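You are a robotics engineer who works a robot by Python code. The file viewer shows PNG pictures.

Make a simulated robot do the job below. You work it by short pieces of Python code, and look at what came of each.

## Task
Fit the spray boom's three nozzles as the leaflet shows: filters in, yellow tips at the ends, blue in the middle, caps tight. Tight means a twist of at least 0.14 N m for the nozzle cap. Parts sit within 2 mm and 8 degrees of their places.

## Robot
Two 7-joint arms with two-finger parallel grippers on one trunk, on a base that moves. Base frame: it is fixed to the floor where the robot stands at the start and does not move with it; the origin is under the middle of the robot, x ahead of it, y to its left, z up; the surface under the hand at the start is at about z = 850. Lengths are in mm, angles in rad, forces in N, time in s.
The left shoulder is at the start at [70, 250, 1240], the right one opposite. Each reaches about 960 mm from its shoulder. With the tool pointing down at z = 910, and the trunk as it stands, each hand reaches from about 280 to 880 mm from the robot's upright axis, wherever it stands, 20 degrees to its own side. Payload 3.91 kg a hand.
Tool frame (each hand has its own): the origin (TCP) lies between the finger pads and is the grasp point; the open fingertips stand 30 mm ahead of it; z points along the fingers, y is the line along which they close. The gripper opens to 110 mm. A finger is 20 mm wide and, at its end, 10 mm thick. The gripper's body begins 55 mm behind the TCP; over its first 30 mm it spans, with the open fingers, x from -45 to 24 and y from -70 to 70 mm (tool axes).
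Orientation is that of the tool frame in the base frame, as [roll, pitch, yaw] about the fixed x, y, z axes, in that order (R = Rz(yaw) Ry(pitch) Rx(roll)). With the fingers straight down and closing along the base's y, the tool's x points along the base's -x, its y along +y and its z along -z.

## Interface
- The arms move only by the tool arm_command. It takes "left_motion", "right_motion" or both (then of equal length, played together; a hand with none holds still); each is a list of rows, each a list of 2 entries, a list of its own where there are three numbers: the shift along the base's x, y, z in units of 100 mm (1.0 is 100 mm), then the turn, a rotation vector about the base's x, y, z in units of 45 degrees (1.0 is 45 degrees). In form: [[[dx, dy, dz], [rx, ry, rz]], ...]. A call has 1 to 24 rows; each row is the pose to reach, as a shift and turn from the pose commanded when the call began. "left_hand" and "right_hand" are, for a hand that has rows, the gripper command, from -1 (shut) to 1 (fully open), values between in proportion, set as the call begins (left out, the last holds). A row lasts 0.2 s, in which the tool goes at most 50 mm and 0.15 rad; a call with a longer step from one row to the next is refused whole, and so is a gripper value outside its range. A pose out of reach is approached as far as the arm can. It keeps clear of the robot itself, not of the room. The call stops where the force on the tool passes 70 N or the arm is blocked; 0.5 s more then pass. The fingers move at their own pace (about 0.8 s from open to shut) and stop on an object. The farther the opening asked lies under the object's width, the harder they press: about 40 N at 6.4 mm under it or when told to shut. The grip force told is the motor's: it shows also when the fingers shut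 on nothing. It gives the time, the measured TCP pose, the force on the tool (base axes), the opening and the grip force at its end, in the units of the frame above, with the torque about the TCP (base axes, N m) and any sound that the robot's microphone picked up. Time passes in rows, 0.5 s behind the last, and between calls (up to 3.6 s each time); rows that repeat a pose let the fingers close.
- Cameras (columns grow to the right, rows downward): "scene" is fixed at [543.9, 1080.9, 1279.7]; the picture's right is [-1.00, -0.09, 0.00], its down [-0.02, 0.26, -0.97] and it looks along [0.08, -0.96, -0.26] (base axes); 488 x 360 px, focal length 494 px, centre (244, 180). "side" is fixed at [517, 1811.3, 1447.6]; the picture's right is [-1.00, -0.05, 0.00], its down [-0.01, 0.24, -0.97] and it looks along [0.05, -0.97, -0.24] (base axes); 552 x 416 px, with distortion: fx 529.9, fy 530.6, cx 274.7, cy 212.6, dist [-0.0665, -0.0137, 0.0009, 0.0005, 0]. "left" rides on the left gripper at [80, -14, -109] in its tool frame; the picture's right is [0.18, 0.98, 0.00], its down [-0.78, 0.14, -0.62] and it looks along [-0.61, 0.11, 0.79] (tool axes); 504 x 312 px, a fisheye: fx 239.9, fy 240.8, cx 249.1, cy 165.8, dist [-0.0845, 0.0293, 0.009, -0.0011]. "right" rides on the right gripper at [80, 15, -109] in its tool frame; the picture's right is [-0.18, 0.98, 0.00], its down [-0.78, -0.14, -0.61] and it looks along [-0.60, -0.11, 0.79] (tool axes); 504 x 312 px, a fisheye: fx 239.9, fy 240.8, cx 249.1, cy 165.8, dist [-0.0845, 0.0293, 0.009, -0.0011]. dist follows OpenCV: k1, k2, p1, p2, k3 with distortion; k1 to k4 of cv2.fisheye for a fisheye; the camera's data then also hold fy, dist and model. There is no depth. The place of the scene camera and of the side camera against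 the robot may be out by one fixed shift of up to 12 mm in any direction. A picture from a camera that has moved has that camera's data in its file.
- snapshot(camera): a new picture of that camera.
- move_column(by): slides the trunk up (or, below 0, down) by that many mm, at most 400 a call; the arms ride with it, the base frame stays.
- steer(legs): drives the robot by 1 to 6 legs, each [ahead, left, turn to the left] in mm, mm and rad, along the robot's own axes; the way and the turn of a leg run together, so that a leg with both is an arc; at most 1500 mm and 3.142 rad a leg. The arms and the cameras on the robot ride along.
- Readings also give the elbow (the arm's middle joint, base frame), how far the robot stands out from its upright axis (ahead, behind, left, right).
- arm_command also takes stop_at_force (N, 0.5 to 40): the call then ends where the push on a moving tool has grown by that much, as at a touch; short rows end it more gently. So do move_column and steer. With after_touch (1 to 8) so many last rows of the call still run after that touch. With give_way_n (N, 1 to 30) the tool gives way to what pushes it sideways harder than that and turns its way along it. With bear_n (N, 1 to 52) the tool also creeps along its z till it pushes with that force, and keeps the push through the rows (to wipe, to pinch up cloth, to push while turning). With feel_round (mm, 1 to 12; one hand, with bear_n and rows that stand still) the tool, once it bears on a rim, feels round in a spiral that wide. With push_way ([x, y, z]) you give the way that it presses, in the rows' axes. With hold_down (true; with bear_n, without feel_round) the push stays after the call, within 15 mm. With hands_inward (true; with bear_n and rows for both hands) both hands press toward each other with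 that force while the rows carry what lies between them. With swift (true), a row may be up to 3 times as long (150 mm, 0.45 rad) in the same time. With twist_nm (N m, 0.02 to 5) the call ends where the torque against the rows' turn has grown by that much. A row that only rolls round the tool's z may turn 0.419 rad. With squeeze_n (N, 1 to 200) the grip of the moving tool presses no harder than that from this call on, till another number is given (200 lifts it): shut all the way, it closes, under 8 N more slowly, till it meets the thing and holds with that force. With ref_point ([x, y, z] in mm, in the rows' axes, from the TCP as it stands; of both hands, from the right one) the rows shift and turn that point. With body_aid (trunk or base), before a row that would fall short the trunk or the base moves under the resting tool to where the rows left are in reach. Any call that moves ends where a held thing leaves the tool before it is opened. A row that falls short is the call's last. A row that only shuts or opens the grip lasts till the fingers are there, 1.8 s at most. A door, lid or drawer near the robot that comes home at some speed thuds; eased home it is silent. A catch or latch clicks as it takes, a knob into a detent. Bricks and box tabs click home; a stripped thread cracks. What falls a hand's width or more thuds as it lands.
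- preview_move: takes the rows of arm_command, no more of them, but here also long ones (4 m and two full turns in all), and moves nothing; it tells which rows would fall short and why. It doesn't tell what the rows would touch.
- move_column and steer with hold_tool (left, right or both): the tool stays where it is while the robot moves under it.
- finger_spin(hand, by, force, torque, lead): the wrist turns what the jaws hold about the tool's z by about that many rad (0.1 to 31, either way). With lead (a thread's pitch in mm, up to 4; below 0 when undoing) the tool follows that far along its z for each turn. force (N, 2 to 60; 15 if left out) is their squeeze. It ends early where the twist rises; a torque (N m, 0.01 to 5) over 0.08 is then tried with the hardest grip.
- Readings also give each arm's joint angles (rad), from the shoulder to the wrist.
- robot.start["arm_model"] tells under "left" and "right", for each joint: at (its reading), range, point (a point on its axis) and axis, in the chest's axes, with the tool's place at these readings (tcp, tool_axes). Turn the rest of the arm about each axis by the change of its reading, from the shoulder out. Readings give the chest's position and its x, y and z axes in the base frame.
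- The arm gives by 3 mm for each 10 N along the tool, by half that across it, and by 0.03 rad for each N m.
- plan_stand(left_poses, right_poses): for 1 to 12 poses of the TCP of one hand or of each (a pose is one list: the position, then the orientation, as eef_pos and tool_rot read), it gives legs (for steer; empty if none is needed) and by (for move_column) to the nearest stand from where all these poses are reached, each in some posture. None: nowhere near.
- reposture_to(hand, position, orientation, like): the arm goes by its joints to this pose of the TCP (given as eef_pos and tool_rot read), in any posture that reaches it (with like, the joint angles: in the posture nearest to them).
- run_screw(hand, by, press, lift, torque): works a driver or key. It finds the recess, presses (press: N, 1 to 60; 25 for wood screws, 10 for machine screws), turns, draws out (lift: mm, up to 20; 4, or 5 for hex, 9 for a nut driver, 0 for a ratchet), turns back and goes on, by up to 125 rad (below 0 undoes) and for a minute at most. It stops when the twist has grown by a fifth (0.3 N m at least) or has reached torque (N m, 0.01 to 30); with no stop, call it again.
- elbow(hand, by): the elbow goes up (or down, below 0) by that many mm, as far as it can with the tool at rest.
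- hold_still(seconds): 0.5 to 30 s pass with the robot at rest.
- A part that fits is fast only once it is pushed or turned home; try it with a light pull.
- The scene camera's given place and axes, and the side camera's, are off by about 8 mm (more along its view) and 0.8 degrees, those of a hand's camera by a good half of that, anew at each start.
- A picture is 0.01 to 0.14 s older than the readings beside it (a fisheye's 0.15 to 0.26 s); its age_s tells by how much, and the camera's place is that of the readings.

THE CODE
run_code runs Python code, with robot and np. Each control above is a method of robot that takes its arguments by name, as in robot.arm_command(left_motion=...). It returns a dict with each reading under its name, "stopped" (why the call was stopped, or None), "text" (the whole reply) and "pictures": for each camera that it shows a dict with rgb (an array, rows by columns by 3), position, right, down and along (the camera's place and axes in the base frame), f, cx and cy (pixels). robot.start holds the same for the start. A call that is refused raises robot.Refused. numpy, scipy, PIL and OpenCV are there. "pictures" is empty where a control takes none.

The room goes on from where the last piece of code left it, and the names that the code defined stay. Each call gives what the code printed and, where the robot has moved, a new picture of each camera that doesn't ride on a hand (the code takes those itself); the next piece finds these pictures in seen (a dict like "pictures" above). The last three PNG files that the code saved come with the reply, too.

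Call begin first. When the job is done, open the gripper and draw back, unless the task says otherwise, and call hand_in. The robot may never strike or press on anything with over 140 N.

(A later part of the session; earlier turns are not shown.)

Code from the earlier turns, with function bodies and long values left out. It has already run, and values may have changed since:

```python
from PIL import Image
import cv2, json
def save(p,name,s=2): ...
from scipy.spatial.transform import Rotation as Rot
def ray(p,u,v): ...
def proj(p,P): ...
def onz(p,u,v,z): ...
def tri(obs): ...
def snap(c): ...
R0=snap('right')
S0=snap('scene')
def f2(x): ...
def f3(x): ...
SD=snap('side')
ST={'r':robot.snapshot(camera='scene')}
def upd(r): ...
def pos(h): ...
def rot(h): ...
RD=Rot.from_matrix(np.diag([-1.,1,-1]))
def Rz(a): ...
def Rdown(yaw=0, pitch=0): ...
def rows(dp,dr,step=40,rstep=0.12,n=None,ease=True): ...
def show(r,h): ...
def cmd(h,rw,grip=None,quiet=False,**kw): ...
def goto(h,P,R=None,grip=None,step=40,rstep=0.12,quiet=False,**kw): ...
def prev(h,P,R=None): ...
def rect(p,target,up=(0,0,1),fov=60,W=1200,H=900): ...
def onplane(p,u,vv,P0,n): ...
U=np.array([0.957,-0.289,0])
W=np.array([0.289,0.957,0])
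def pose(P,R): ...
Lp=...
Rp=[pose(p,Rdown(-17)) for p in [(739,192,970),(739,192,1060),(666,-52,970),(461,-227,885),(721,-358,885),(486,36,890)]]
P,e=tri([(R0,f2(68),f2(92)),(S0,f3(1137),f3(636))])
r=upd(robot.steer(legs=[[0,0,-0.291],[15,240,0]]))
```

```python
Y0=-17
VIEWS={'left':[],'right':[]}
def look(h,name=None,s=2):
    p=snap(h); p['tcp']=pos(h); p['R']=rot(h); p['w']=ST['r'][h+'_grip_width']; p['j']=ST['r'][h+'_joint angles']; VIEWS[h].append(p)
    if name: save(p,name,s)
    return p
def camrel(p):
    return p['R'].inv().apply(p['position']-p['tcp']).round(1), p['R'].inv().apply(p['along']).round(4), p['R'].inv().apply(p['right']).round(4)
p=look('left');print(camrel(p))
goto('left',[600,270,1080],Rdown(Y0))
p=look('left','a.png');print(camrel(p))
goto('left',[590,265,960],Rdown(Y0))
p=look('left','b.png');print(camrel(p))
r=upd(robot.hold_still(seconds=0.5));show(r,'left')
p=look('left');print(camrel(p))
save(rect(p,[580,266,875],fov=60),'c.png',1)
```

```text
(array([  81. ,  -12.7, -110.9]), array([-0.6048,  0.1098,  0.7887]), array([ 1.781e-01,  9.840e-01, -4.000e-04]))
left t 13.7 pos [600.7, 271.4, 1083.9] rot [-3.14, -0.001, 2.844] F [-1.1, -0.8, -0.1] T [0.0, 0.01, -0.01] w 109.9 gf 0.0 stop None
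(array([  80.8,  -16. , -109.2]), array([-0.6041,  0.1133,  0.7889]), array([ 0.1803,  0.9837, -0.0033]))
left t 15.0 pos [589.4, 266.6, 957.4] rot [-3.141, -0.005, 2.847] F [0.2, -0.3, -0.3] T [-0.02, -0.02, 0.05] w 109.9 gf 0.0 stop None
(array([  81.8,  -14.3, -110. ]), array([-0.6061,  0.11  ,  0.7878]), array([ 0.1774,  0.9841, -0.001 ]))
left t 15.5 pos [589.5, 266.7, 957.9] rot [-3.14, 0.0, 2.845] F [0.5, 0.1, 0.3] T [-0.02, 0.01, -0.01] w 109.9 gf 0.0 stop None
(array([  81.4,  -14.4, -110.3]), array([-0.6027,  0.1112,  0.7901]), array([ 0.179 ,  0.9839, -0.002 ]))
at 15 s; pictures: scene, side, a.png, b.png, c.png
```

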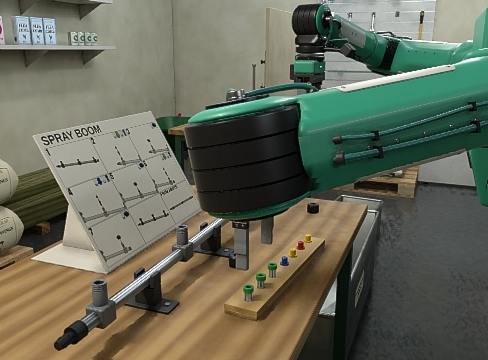

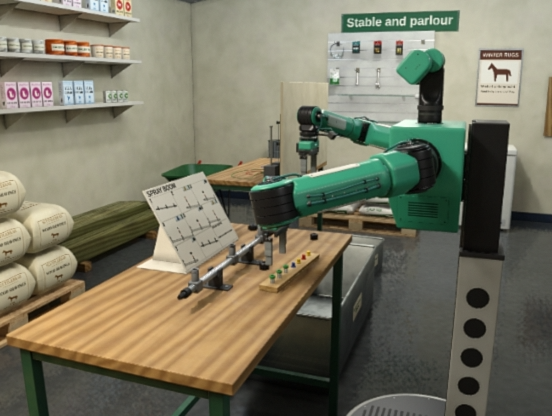

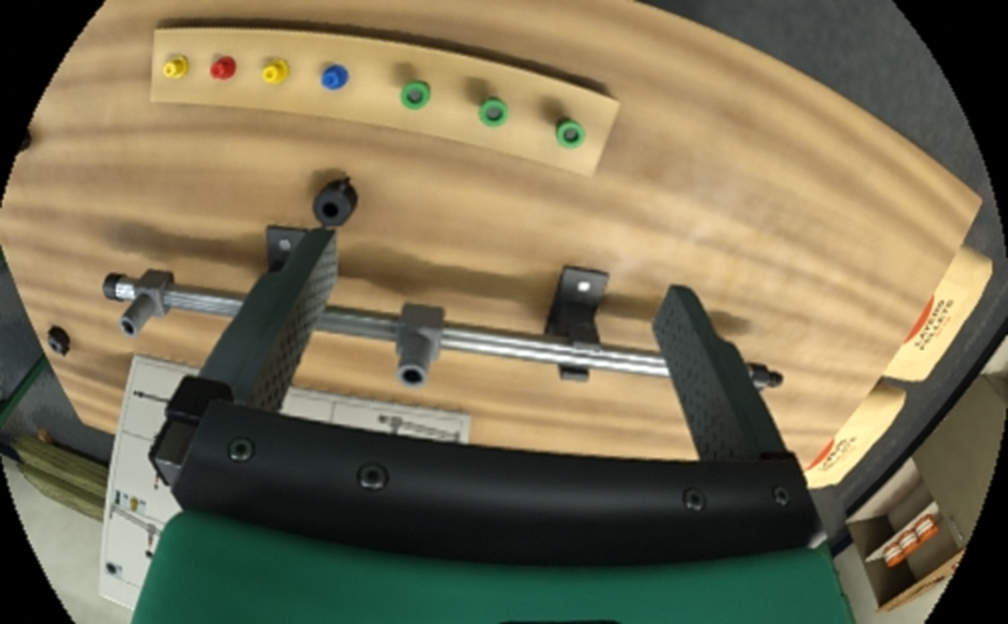

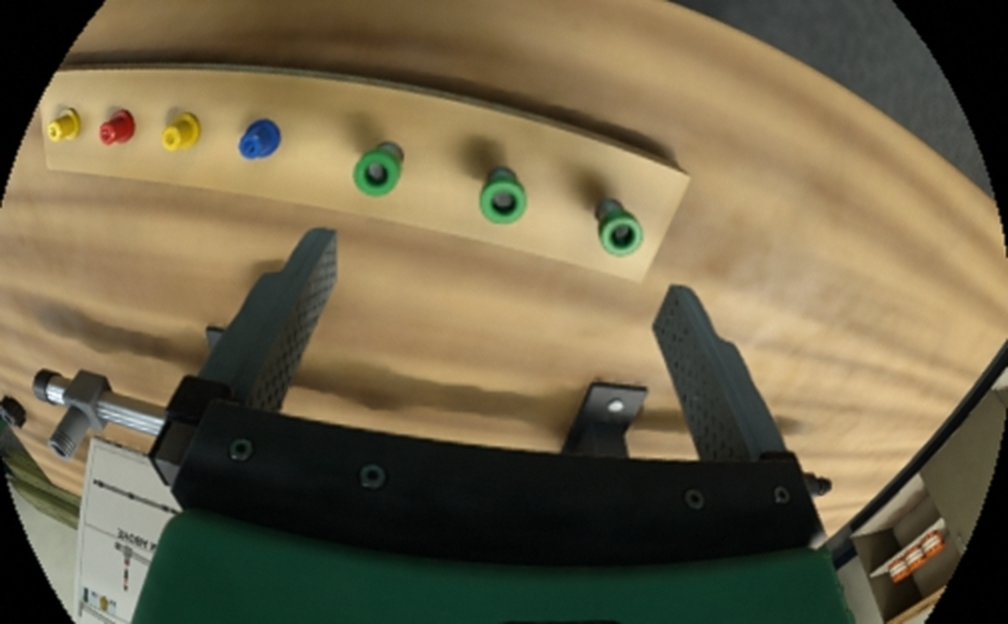

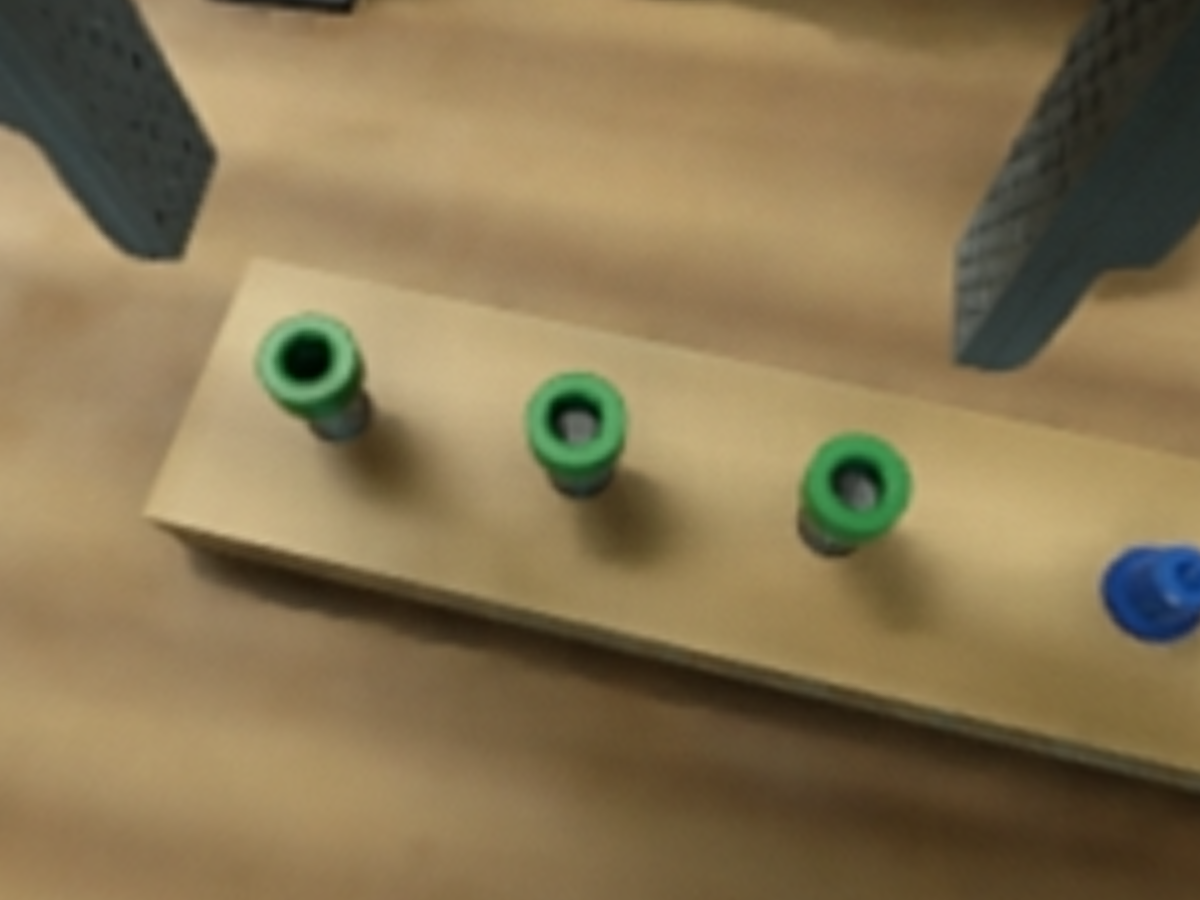

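```python
VIEWS['left']=VIEWS['left'][:3]
for (P,y,pt) in [((575,250,960),30,0),((560,240,960),70,0),((570,255,1020),50,0),((565,240,945),-17,0),((570,250,960),-55,0),((545,190,1010),-45,0),((530,150,945),-17,0),((510,90,945),-17,0)]:
    r=goto('left',P,Rdown(y,pt)); 
    if r['stopped']: break
    upd(robot.hold_still(seconds=0.5))
    p=look('left');print(camrel(p)[0],p['j'])
def sheet(ps,name,cols=2,s=1.5):
    ims=[cv2.resize(p['rgb'] if isinstance(p,dict) else p,None,fx=s,fy=s,interpolation=cv2.INTER_CUBIC) for p in ps]
    while len(ims)%cols: ims.append(np.zeros_like(ims[0]))
    Image.fromarray(np.vstack([np.hstack(ims[i:i+cols]) for i in range(0,len(ims),cols)])).save(name)
sheet(VIEWS['left'][3:],'a.png',2,1.4)
save(rect(VIEWS['left'][-1],[505,90,868],fov=50,H=600),'c.png',1)
```

```text
left t 17.3 pos [573.7, 246.4, 959.6] rot [3.136, -0.002, -2.62] F [-0.1, -0.4, -0.8] T [0.0, 0.0, -0.02] w 109.9 gf 0.0 stop None
[  80.5  -13.8 -109.7] [1.328, 0.789, -1.541, 2.135, -1.791, 1.545, -0.979]
left t 19.3 pos [560.8, 240.9, 960.1] rot [-3.14, 0.002, -1.914] F [-0.4, -0.3, 0.4] T [0.0, 0.02, -0.01] w 109.9 gf 0.0 stop None
[  79.9  -13.1 -108.7] [1.286, 0.768, -1.503, 2.164, -1.819, 1.576, -0.234]
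left t 21.0 pos [571.9, 255.7, 1022.0] rot [-3.14, 0.0, -2.271] F [-0.4, -0.9, -0.1] T [-0.03, 0.0, 0.0] w 109.9 gf 0.0 stop None
[  80.7  -14.1 -109.5] [1.391, 0.817, -1.44, 2.183, -1.677, 1.639, -0.62]
left t 23.9 pos [563.9, 238.9, 941.3] rot [-3.14, -0.005, 2.849] F [-0.3, -1.0, 0.2] T [-0.02, 0.0, -0.05] w 109.9 gf 0.1 stop None
[  81.4  -13.9 -109.2] [1.328, 0.761, -1.606, 2.133, -1.826, 1.494, -1.754]
left t 25.9 pos [571.0, 249.5, 961.3] rot [3.14, -0.003, 2.178] F [0.5, -0.6, -0.4] T [0.02, 0.02, 0.03] w 109.9 gf 0.0 stop None
[  81.6  -15.4 -110.1] [1.391, 0.796, -1.62, 2.15, -1.775, 1.494, -2.442]
left t 27.5 pos [543.8, 188.8, 1010.6] rot [3.138, 0.002, 2.351] F [0.1, -0.7, -1.1] T [0.04, 0.01, -0.03] w 109.9 gf 0.0 stop None
[  81.9  -15.2 -110.9] [1.477, 0.625, -1.564, 2.142, -1.67, 1.573, -2.119]
left t 29.6 pos [527.4, 151.8, 946.1] rot [3.139, -0.002, 2.848] F [0.5, 0.6, 0.3] T [-0.01, -0.02, 0.0] w 109.9 gf 0.0 stop None
[  82.7  -16.  -109.8] [1.351, 0.51, -1.614, 2.066, -1.813, 1.532, -1.574]
left t 31.0 pos [511.1, 89.0, 945.4] rot [-3.136, 0.006, 2.851] F [0.2, -0.2, -0.7] T [0.03, 0.01, -0.01] w 109.9 gf 0.1 stop None
[  82.1  -14.  -108.6] [1.347, 0.342, -1.607, 1.963, -1.819, 1.543, -1.508]
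at 32 s; pictures: scene, side, a.png, c.png
```

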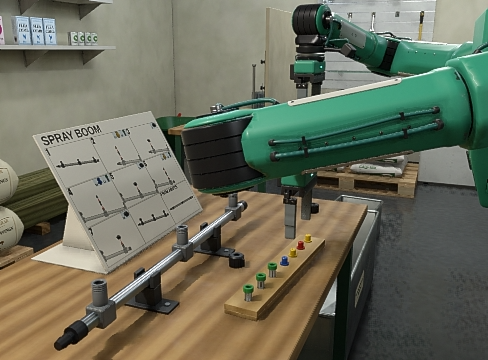

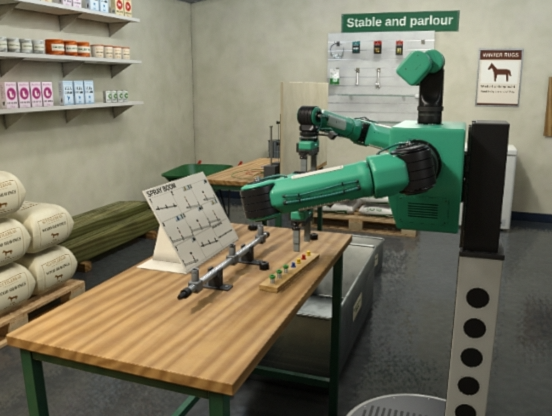

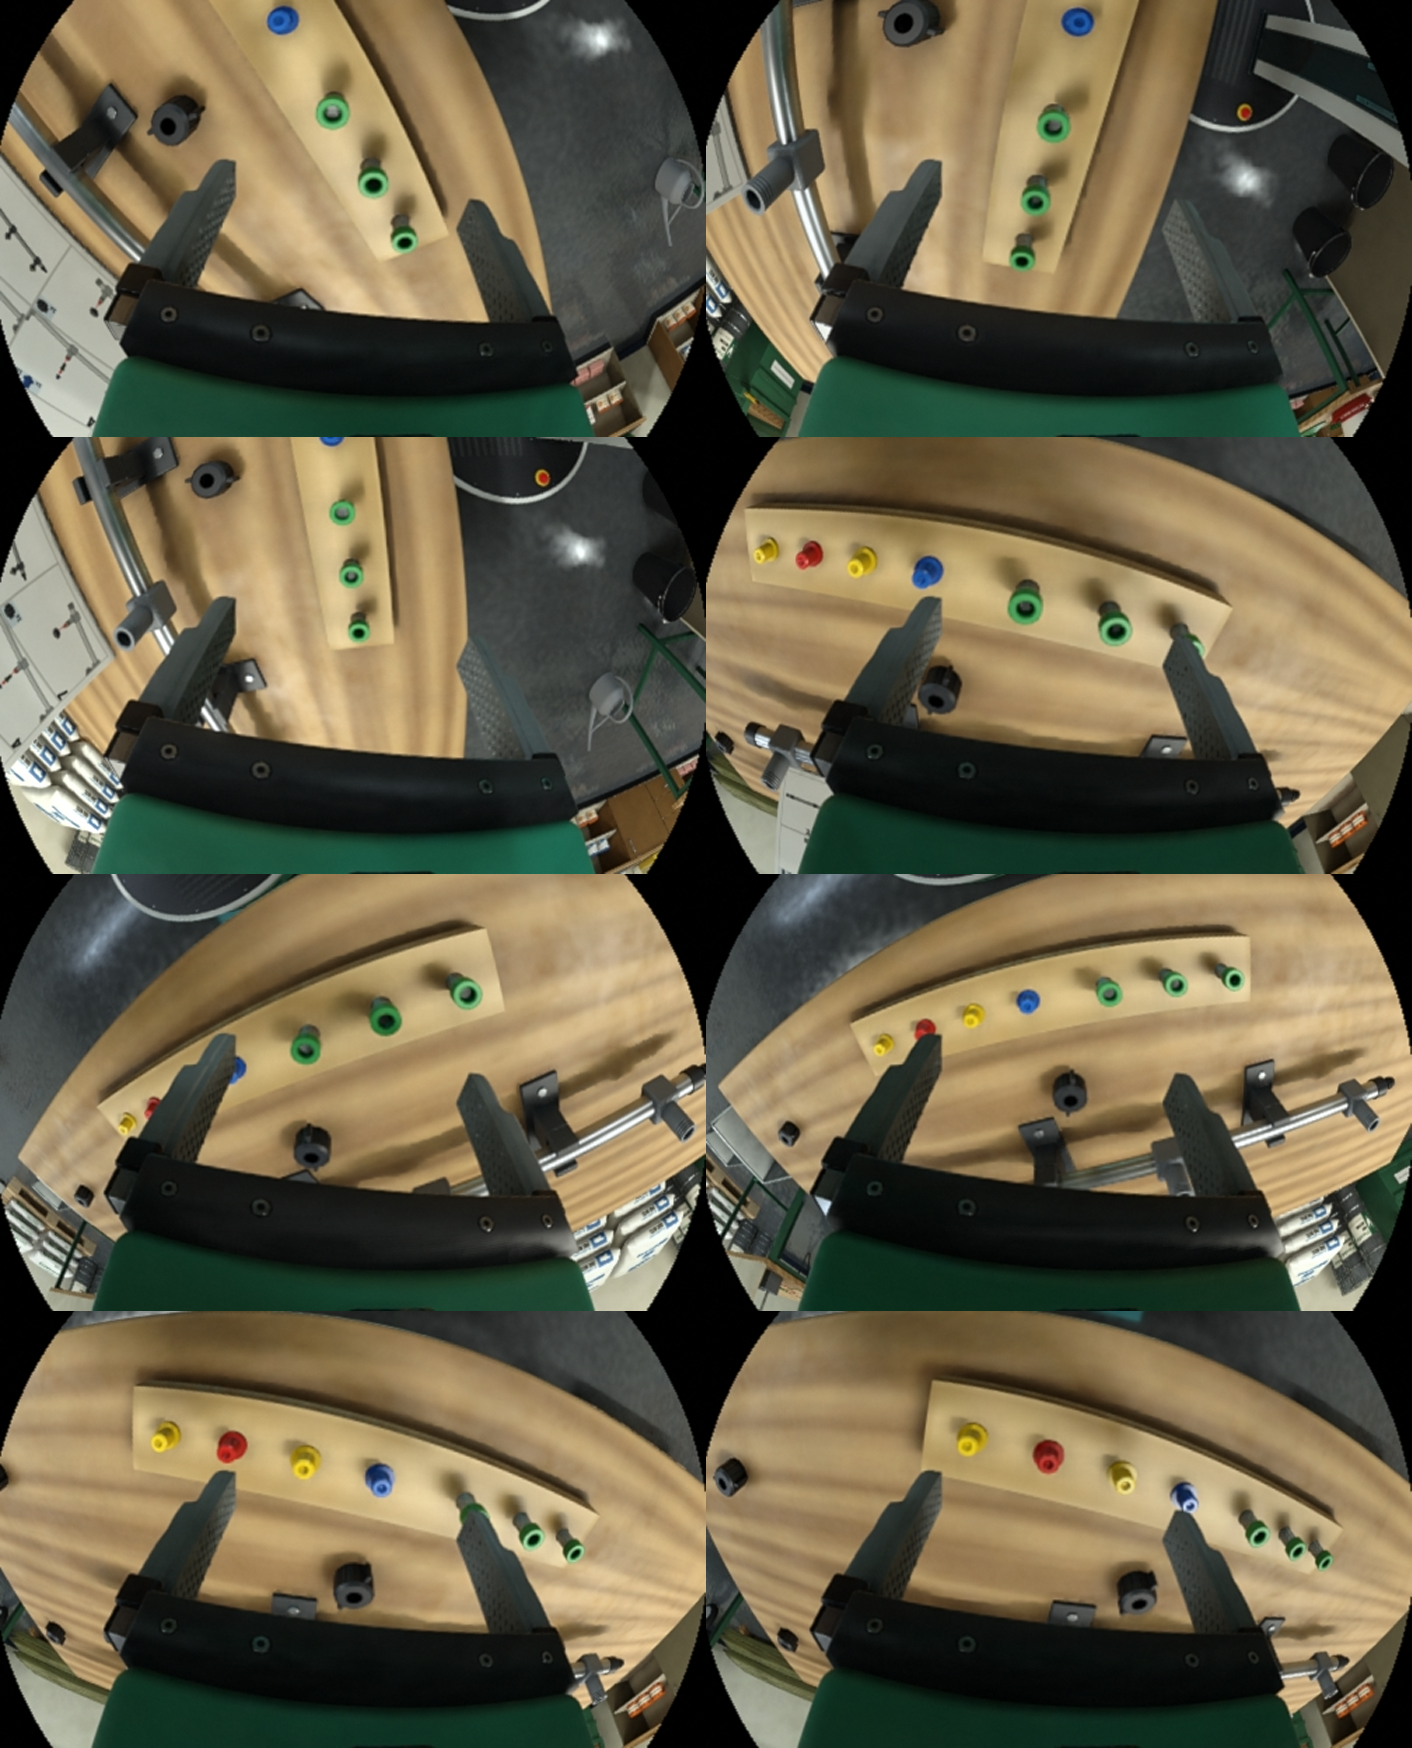

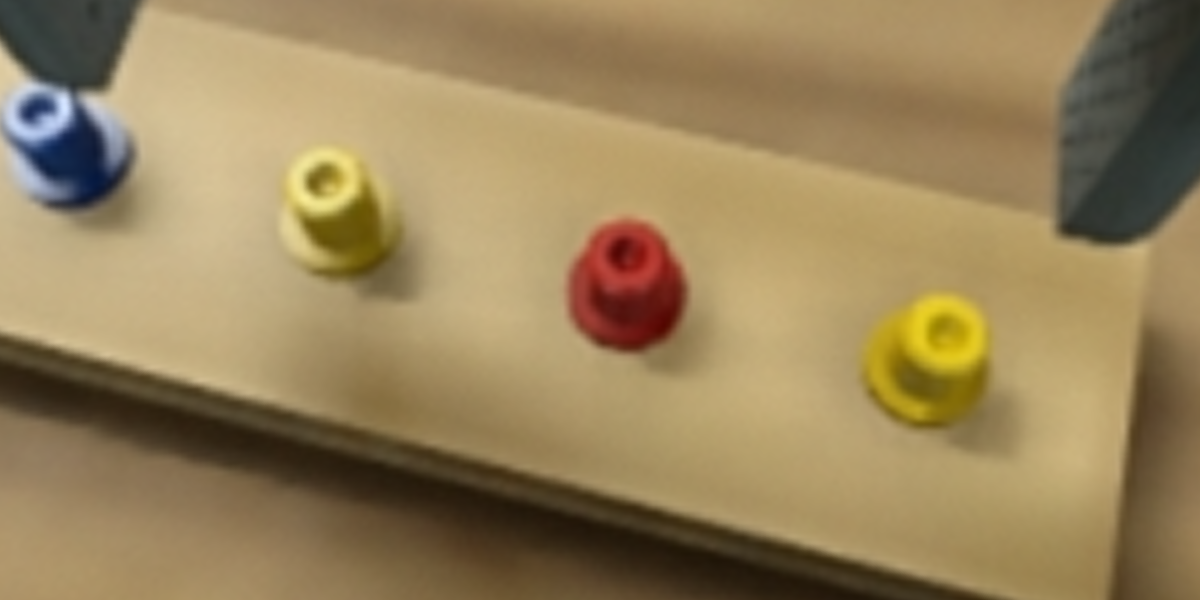

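```python
from scipy.optimize import least_squares
from scipy import ndimage as ndi
TH=np.linspace(0,2*np.pi,16,endpoint=False);DIRS=np.stack([np.cos(TH),np.sin(TH)],1)
CA=np.linspace(0,2*np.pi,72,endpoint=False);CIRC=np.stack([np.cos(CA),np.sin(CA),0*CA],1)
def chan(rgb,col):
    a=rgb.astype(np.float32);R,G,B=a[...,0],a[...,1],a[...,2];S=R+G+B+30
    if col=='g': return (G-R)/S-0.045
    if col=='b': return (B-R)/S-0.03
    if col=='r': return (R-G)/S-0.2
    if col=='y': return (G-B)/S-0.24
def blob(p,P,col,rad=22,S=6):
    u,v=proj(p,P)
    if not(8<u<496 and 6<v<240): return None
    u0=int(u)-rad;v0=int(v)-rad
    img=cv2.copyMakeBorder(p['rgb'],40,40,40,40,cv2.BORDER_CONSTANT,value=(0,0,0))[v0+40:v0+40+2*rad,u0+40:u0+40+2*rad]
    big=cv2.resize(img,None,fx=S,fy=S,interpolation=cv2.INTER_CUBIC)
    m=chan(big,col)>0
    m&=big.astype(int).sum(2)>60
    m=ndi.binary_opening(ndi.binary_fill_holes(m),iterations=4)
    lab,n=ndi.label(m)
    if n==0: return None
    cs=ndi.center_of_mass(m,lab,range(1,n+1));ar=ndi.sum(m,lab,range(1,n+1))
    k=np.argmin([np.hypot(c[0]-rad*S,c[1]-rad*S)+(1e3 if a<40*S*S else 0) for c,a in zip(cs,ar)])
    m=lab==k+1
    c=max(cv2.findContours(m.astype(np.uint8),cv2.RETR_EXTERNAL,cv2.CHAIN_APPROX_NONE)[0],key=len)[:,0,:]
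    pts=(c+0.5)/S-0.5+[u0,v0]
    vis=big.copy();vis[c[:,1],c[:,0]]=(255,255,255)
    return (pts@DIRS.T).max(0),cv2.resize(vis,(130,130),interpolation=cv2.INTER_AREA),pts
OBJ={'f1':('g',[599,314,882]),'f2':('g',[579,266,882]),'f3':('g',[560,220,882]),'blue':('b',[537,162,868]),'y1':('y',[521,120,868]),'red':('r',[503,78,868]),'y2':('y',[486,36,868])}
OBS={};rowsI=[]
for i,p in enumerate(VIEWS['left']):
    rw=[]
    for k,(col,P) in OBJ.items():
        b=blob(p,P,col)
        if b is None: rw.append(np.zeros((130,130,3),np.uint8));continue
        OBS[i,k]=b[0];im=b[1].copy();cv2.putText(im,f'{i}{k}',(2,14),0,0.5,(0,0,0),1);rw.append(im)
    rowsI.append(np.hstack(rw))
Image.fromarray(np.vstack(rowsI)).save('a.png')
```

```text
at 32 s; pictures: a.png
```

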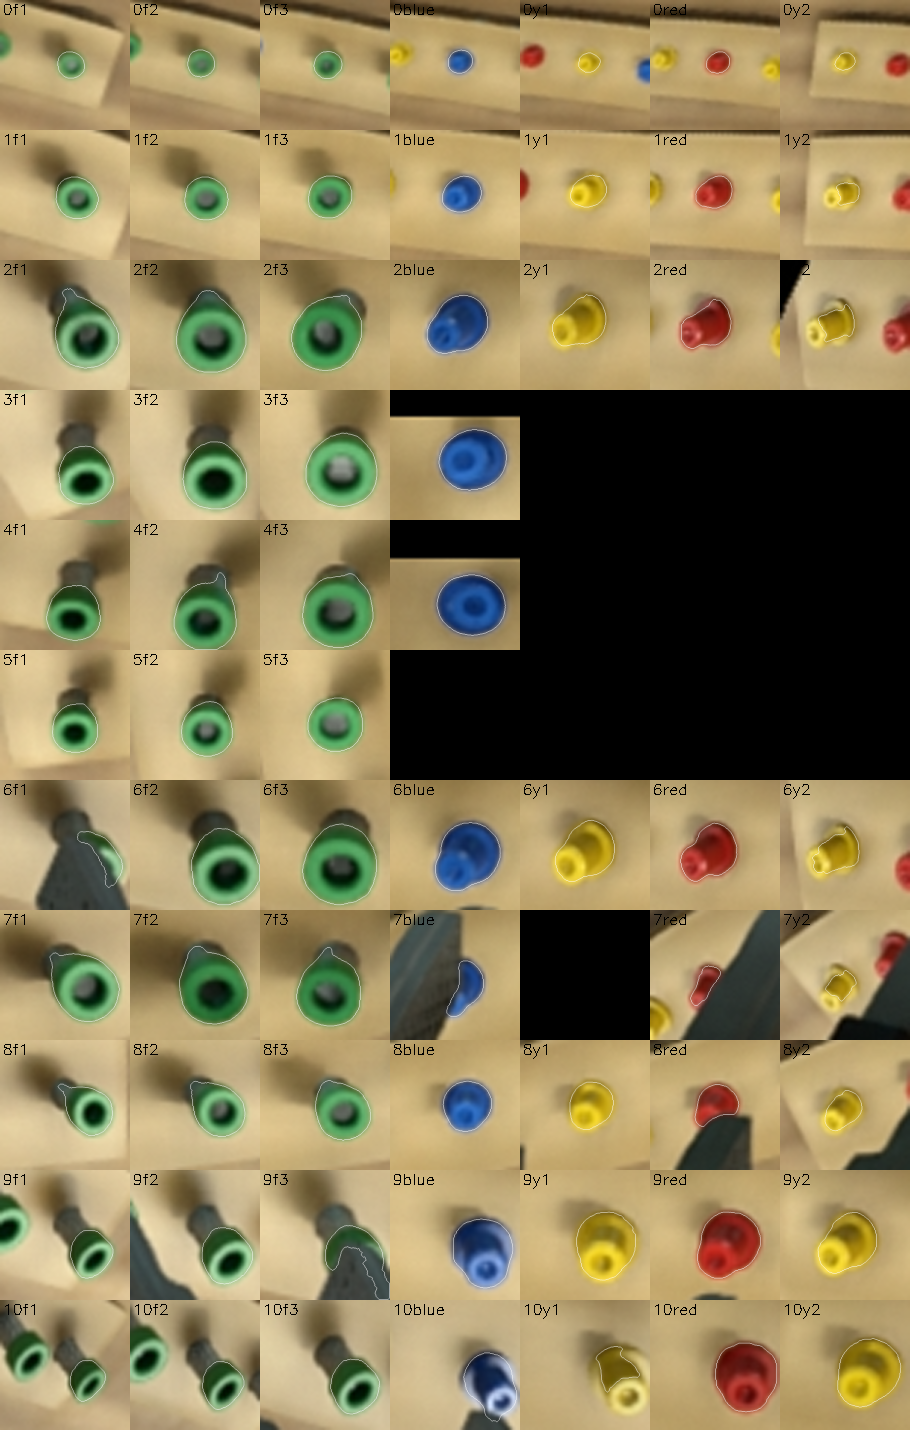

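```python
bad={(6,'f1'),(7,'blue'),(7,'red'),(8,'red'),(9,'f3'),(10,'y1'),(10,'blue'),(1,'y2'),(2,'y2'),(6,'y2'),(7,'y2'),(8,'y2'),(0,'y2'),(0,'y1')}
OB={k:v for k,v in OBS.items() if k not in bad}
def camR(p):
    M=np.stack([p['right'],p['down'],p['along']],1);return Rot.from_matrix(M)
def mkcam(p,o,Rc):
    q=dict(p);M=Rc.as_matrix();q['position']=o;q['right'],q['down'],q['along']=M[:,0],M[:,1],M[:,2];return q
MOUNT0={}
def mount0(h):
    V=VIEWS[h]
    return np.mean([p['R'].inv().apply(p['position']-p['tcp']) for p in V],0),Rot.concatenate([p['R'].inv()*camR(p) for p in V]).mean()
MOUNT0['left']=mount0('left');print(MOUNT0['left'][0])
def toolpose(p,h,src):
    t0,R0_=MOUNT0[h]
    Rc=camR(p)*R0_.inv(); Pc=p['position']-Rc.apply(t0)
    if src=='cam': return Pc,Rc
    if src=='tcp': return p['tcp'],p['R']
    return (Pc+p['tcp'])/2,Rot.concatenate([Rc,p['R']]).mean()
def corr(p,h,m,e=np.zeros(6),src='cam'):
    P,Rt=toolpose(p,h,src);t0,R0_=MOUNT0[h]
    P=P+e[:3];Rt=Rot.from_rotvec(e[3:]/1000)*Rt
    return mkcam(p,P+Rt.apply(t0+m[:3]),Rt*Rot.from_rotvec(m[3:]/1000)*R0_)
def sil(q,c,circs):
    pts=np.vstack([CIRC*r+[c[0],c[1],c[2]+dz] for r,dz in circs])
    return (proj(q,pts)@DIRS.T).max(0)
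names=list(OBJ);V=VIEWS['left'];NV=len(V)
def res(x,src,sp=0.7,sr=1.5):
    m=x[:6];E=x[6:6+6*NV].reshape(-1,6);o=x[6+6*NV:];xy=o[:14].reshape(7,2);zf,rf,hf,zt,rt,rfl,ht,bg,bb,by=o[14:]
    Q=[corr(V[i],'left',m,E[i],src) for i in range(NV)];out=[]
    for (i,k),h in OB.items():
        c=xy[names.index(k)]
        if k[0]=='f': s=sil(Q[i],[*c,zf],[(rf,0),(rf,-hf)])+bg
        else: s=sil(Q[i],[*c,zt],[(rt,0),(rfl,-ht),(rfl,-ht-2)])+(bb if k=='blue' else by)
        out.append((s-h)/0.4)
    out=np.concatenate(out);out=np.sign(out)*np.sqrt(2*(np.sqrt(1+out**2)-1))
    return np.concatenate([out,(E/[sp,sp,sp,sr,sr,sr]).ravel(),m/[4,4,4,8,8,8]])
x0=np.concatenate([np.zeros(6+6*NV),np.array([OBJ[k][1][:2] for k in names]).ravel(),[884,9,7,874,5.5,9,12,0,0,0]])
np.set_printoptions(precision=2,suppress=True,linewidth=160)
SOL={}
for src in ['cam','tcp','avg']:
    s=least_squares(res,x0,args=(src,),max_nfev=15);SOL[src]=s;x=s.x;x0=x
    E=x[6:6+6*NV].reshape(-1,6)
    print(src,s.cost,'mount',x[:6],'Estd',E.std(0));print(x[6+6*NV:][:14].reshape(7,2).T,x[-10:])
    print('sd',np.sqrt(np.diag(np.linalg.inv(s.jac.T@s.jac)))[:6])
```

```text
[  81.31832006  -14.41134236 -109.70016215]
cam 351.6942560916071 mount [-0.2  -2.78  0.07 -7.21 -6.12 -0.88] Estd [0.42 0.49 0.56 0.41 0.3  0.92]
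[[597.03 578.04 559.21 536.56 519.28 502.45 485.38]
 [315.   268.76 222.47 166.95 125.61  83.93  42.61]] [899.91   9.1    8.27 889.75   6.05   8.89  11.24  -0.3   -0.12  -0.46]
sd [0.6  0.53 3.99 1.49 2.03 3.52]
tcp 358.3999387927884 mount [-1.4  -3.47  0.07 -7.15 -6.03 -5.62] Estd [0.47 0.6  0.78 0.68 0.39 1.1 ]
[[597.56 578.87 560.32 538.02 520.98 504.37 487.49]
 [314.26 268.09 221.87 166.36 125.06  83.37  42.  ]] [900.58   9.07   8.24 890.29   6.06   8.89  11.21  -0.3   -0.14  -0.48]
sd [0.6  0.53 3.99 1.49 2.03 3.53]
avg 351.84698335432074 mount [-0.8  -3.12  0.05 -7.18 -6.09 -3.18] Estd [0.43 0.44 0.61 0.51 0.34 0.96]
[[597.3  578.46 559.76 537.29 520.12 503.4  486.42]
 [314.63 268.42 222.17 166.66 125.34  83.65  42.31]] [900.27   9.08   8.25 890.04   6.06   8.89  11.22  -0.3   -0.13  -0.47]
sd [0.6  0.53 3.99 1.49 2.03 3.53]
at 32 s; pictures: none, as the robot has not moved
```

```python
def Rt(yaw,pitch,roll): return Rz(yaw)*Rot.from_euler('x',roll,degrees=True)*Rot.from_euler('y',-pitch,degrees=True)*RD
for (P,y,pt,ro) in [((520,215,975),-17,22,0),((580,205,975),-17,-15,0),((555,200,985),-17,0,22),((555,230,985),-17,0,-22)]:
    r=goto('left',P,Rt(y,pt,ro))
    if r['stopped']: break
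    upd(robot.hold_still(seconds=0.5))
    p=look('left');print(camrel(p)[0],p['j'])
rowsI=[]
for k in OBJ: OBJ[k]=(OBJ[k][0],list(SOL['avg'].x[6+6*NV:][:14].reshape(7,2)[names.index(k)])+[896 if k[0]=='f' else 883])
mL=SOL['avg'].x[:6]
for i,p in enumerate(VIEWS['left']):
    if i<11: continue
    rw=[]
    for k,(col,P) in OBJ.items():
        b=blob(corr(p,'left',mL),P,col)
        if b is None: rw.append(np.zeros((130,130,3),np.uint8));continue
        OBS[i,k]=b[0];im=b[1].copy();cv2.putText(im,f'{i}{k}',(2,14),0,0.5,(0,0,0),1);rw.append(im)
    rowsI.append(np.hstack(rw))
Image.fromarray(np.vstack(rowsI)).save('a.png')
```

```text
left t 32.8 pos [518.3, 215.3, 974.6] rot [3.14, 0.382, 2.846] F [-0.7, -0.3, -0.2] T [0.01, 0.01, -0.02] w 109.9 gf 0.0 stop None
[  80.7  -13.3 -110.3] [1.412, 0.668, -1.709, 2.409, -2.21, 1.583, -1.374]
left t 34.9 pos [581.8, 206.1, 975.0] rot [-3.139, -0.262, 2.844] F [-0.5, -0.5, -1.2] T [0.03, 0.0, -0.04] w 109.9 gf 0.2 stop None
[  81.8  -14.5 -109. ] [1.414, 0.644, -1.578, 1.909, -1.477, 1.592, -1.876]
left t 37.2 pos [553.9, 199.4, 983.4] rot [2.76, 0.004, 2.843] F [-0.1, 0.8, -0.4] T [0.03, 0.0, -0.01] w 109.9 gf 0.1 stop None
[  81.7  -14.8 -110.3] [1.58, 0.445, -1.794, 2.028, -1.662, 1.752, -1.55]
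left t 39.6 pos [558.2, 231.8, 985.5] rot [-2.758, 0.0, 2.842] F [0.3, 0.2, -0.2] T [-0.02, 0.0, 0.02] w 109.9 gf 0.1 stop None
[  81.2  -15.8 -110.7] [1.398, 0.937, -1.592, 2.201, -1.63, 1.138, -1.904]
at 40 s; pictures: scene, side, a.png
```

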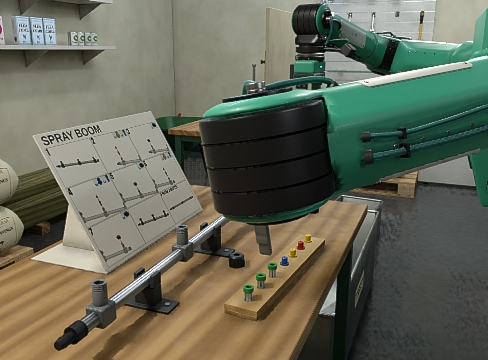

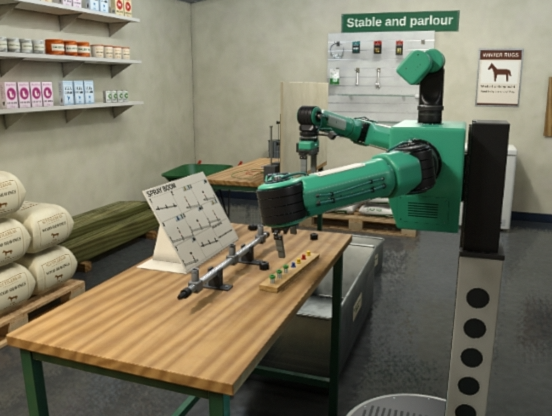

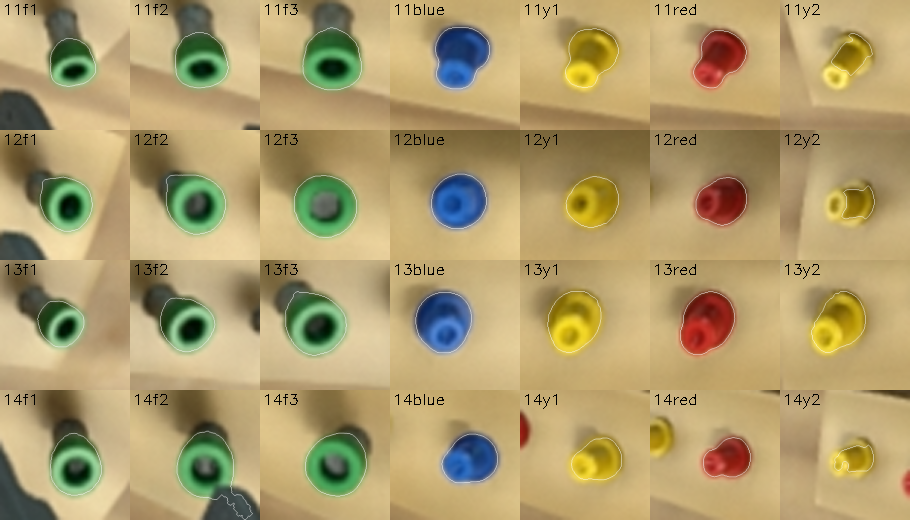

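```python
bad|={(11,'y2'),(12,'y2'),(14,'y2'),(14,'f2')}
OB={k:v for k,v in OBS.items() if k not in bad}
xo=SOL['avg'].x;NVo=NV;V=VIEWS['left'];NV=len(V)
x0=np.concatenate([xo[:6+6*NVo],np.zeros(6*(NV-NVo)),xo[6+6*NVo:]])
for src in ['cam','tcp','avg']:
    s=least_squares(res,x0,args=(src,),max_nfev=20);SOL[src]=s;x=s.x;x0=x
    E=x[6:6+6*NV].reshape(-1,6)
    print(src,s.cost,'mount',x[:6],'Estd',E.std(0));print(x[6+6*NV:][:14].reshape(7,2).T,x[-10:])
    print('sd',np.sqrt(np.diag(np.linalg.inv(s.jac.T@s.jac)))[:6])
print(E)
MT={'left':SOL['avg'].x[:6]}
def toolcam(h,p):
    t0,R0_=MOUNT0[h];m=MT[h]
    return mkcam(p,t0+m[:3],Rot.from_rotvec(m[3:]/1000)*R0_)
def crop(p,uv,half=30,S=8,pts=[],lines=[]):
    u0=int(round(uv[0]))-half;v0=int(round(uv[1]))-half
    img=cv2.copyMakeBorder(p['rgb'],200,200,200,200,cv2.BORDER_CONSTANT,value=(0,0,0))[v0+200:v0+200+2*half,u0+200:u0+200+2*half]
    big=cv2.resize(img,None,fx=S,fy=S,interpolation=cv2.INTER_CUBIC)
    T=lambda q:((np.asarray(q)-[u0,v0]+0.5)*S-0.5)
    for q in pts: cv2.circle(big,tuple(np.round(T(q)).astype(int).tolist()),2,(255,0,255),-1)
    for l in lines:
        for q in np.round(T(l)).astype(int): cv2.circle(big,tuple(q.tolist()),1,(255,0,255),-1)
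    return big
p=V[2];q=toolcam('left',p);ims=[]
for sgn in (-1,1):
    pts=proj(q,np.array([[10,55*sgn,30],[-10,55*sgn,30],[10,65*sgn,30],[10,55*sgn,0],[-10,55*sgn,0]]))
    ims.append(crop(p,pts[1],40,8,pts))
Image.fromarray(np.hstack(ims)).save('a.png');print(ST['r']['left_elbow'],ST['r']['chest position'])
```

```text
cam 455.10891339107695 mount [-0.08 -2.88  8.2  -7.62 -6.49 -2.17] Estd [0.51 0.46 0.52 0.55 0.37 0.86]
[[596.89 577.97 559.22 536.63 519.41 502.56 485.52]
 [315.16 268.85 222.51 166.95 125.53  83.87  42.5 ]] [891.87   9.13   8.4  881.66   6.03   8.9   11.32  -0.37  -0.14  -0.45]
sd [0.52 0.48 1.07 1.35 1.66 2.78]
tcp 461.1032652082704 mount [-1.03 -3.41  9.77 -7.17 -7.59 -4.  ] Estd [0.46 0.55 0.69 0.72 0.34 1.01]
[[597.76 578.97 560.34 537.93 520.81 504.07 487.09]
 [314.34 268.12 221.85 166.35 125.01  83.4   42.04]] [890.8    9.1    8.39 880.51   6.03   8.9   11.3   -0.37  -0.16  -0.47]
sd [0.52 0.48 1.07 1.35 1.66 2.78]
avg 453.2687308078239 mount [-0.55 -3.15  8.98 -7.41 -7.04 -3.08] Estd [0.45 0.4  0.53 0.57 0.34 0.87]
[[597.33 578.47 559.78 537.28 520.11 503.32 486.3 ]
 [314.75 268.49 222.18 166.65 125.27  83.64  42.27]] [891.34   9.12   8.4  881.09   6.03   8.9   11.31  -0.37  -0.15  -0.46]
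sd [0.52 0.48 1.07 1.35 1.66 2.78]
[[ 0.33  0.54 -0.09  0.99 -0.6  -0.43]
 [-0.58 -0.52 -1.01 -0.52  0.36  0.46]
 [ 0.87  0.49  1.51  0.01 -0.   -1.62]
 [ 0.5   0.39  0.48  0.31 -0.23  0.15]
 [-0.23 -0.37 -0.   -0.36 -0.04  2.23]
 [ 0.04  0.37 -0.29  0.27 -0.06  0.68]
 [-0.38 -0.28  0.1  -0.13  0.12 -0.33]
 [-0.13  0.63  0.03  0.15  0.04  0.24]
 [ 0.21 -0.21 -0.14  0.43 -0.22 -1.35]
 [-0.54 -0.63 -0.37 -1.05  0.59  0.06]
 [-0.23 -0.24 -0.53  0.12 -0.14 -0.02]
 [-0.11  0.06  0.    0.14  0.07  0.2 ]
 [-0.02 -0.19  0.27 -0.55  0.15  0.08]
 [ 0.82  0.22  0.21  1.17 -0.74 -0.74]
 [-0.55 -0.25 -0.16 -0.51  0.4   0.51]]
[552.1, 670.6, 1191.8] [88.5, 224.4, 1237.3]
at 40 s; pictures: a.png
```

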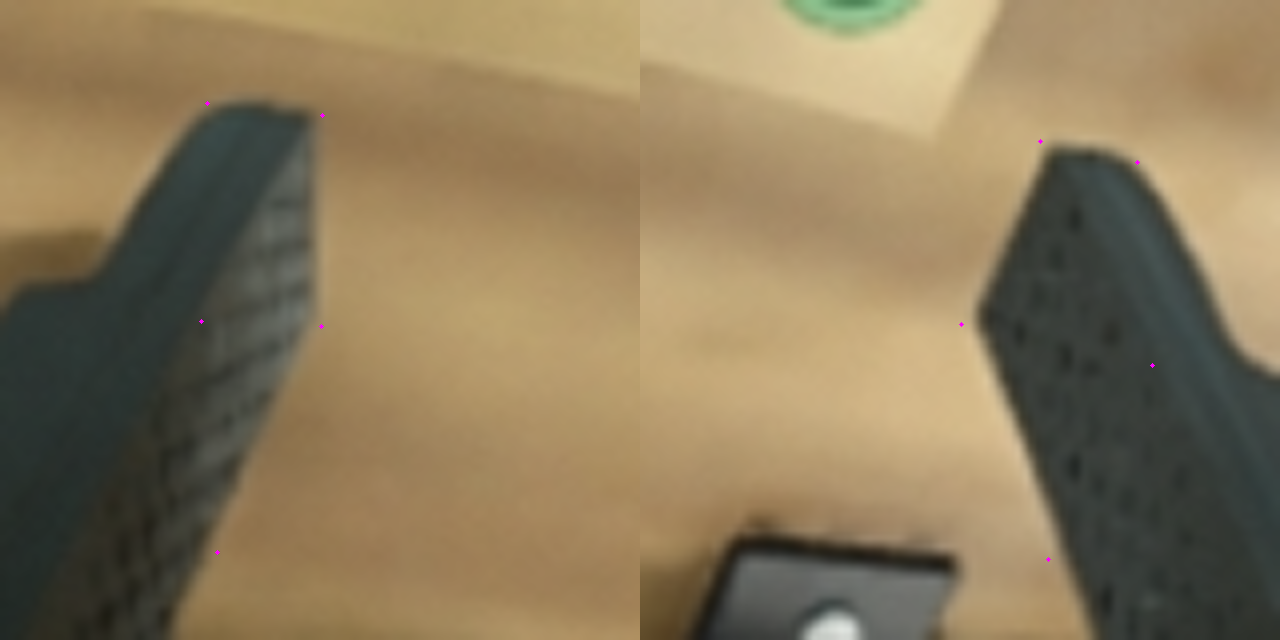

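```python
def cc(p,h='left'): return corr(p,h,MT[h],src='avg')
goto('left',[600,260,1030],Rdown(Y0),quiet=True)
SV={'L':[],'M':[],'R':[]}
sL=np.array([810,432,948.]);sM=np.array([738,193,948.]);sR=np.array([664,-48,948.])
def fw(y): return Rz(y).apply([1,0,0])
goto('left',sL+[0,0,85],Rdown(Y0),quiet=True)
for (y,ah,dz) in [(-17,0,60),(-17,50,60),(40,20,60),(-60,20,60)]:
    r=goto('left',sL+fw(y)*ah+[0,0,dz],Rdown(y))
    if r['stopped']: break
    upd(robot.hold_still(seconds=0.5))
    SV['L'].append(look('left'))
sheet([crop(p,proj(cc(p),sL),36,8,[proj(cc(p),sL)]) for p in SV['L']],'a.png',2,1)
```

```text
left t 44.5 pos [809.1, 431.1, 1005.6] rot [3.141, 0.0, 2.84] F [0.4, -0.5, -0.3] T [0.01, -0.01, -0.01] w 109.9 gf 0.1 stop None
left t 45.8 pos [860.7, 416.2, 1007.5] rot [3.14, -0.002, 2.84] F [0.0, -0.1, 0.6] T [0.0, 0.01, 0.01] w 109.9 gf 0.0 stop None
left t 48.6 pos [824.7, 446.5, 1007.5] rot [-3.138, 0.002, -2.441] F [1.1, 0.4, 0.2] T [0.0, 0.01, 0.03] w 109.9 gf 0.2 stop None
left t 52.0 pos [821.3, 421.1, 1007.4] rot [-3.141, -0.003, 2.458] F [0.1, -0.6, 0.2] T [-0.01, 0.0, -0.02] w 109.9 gf 0.0 stop None
at 53 s; pictures: scene, side, a.png
```

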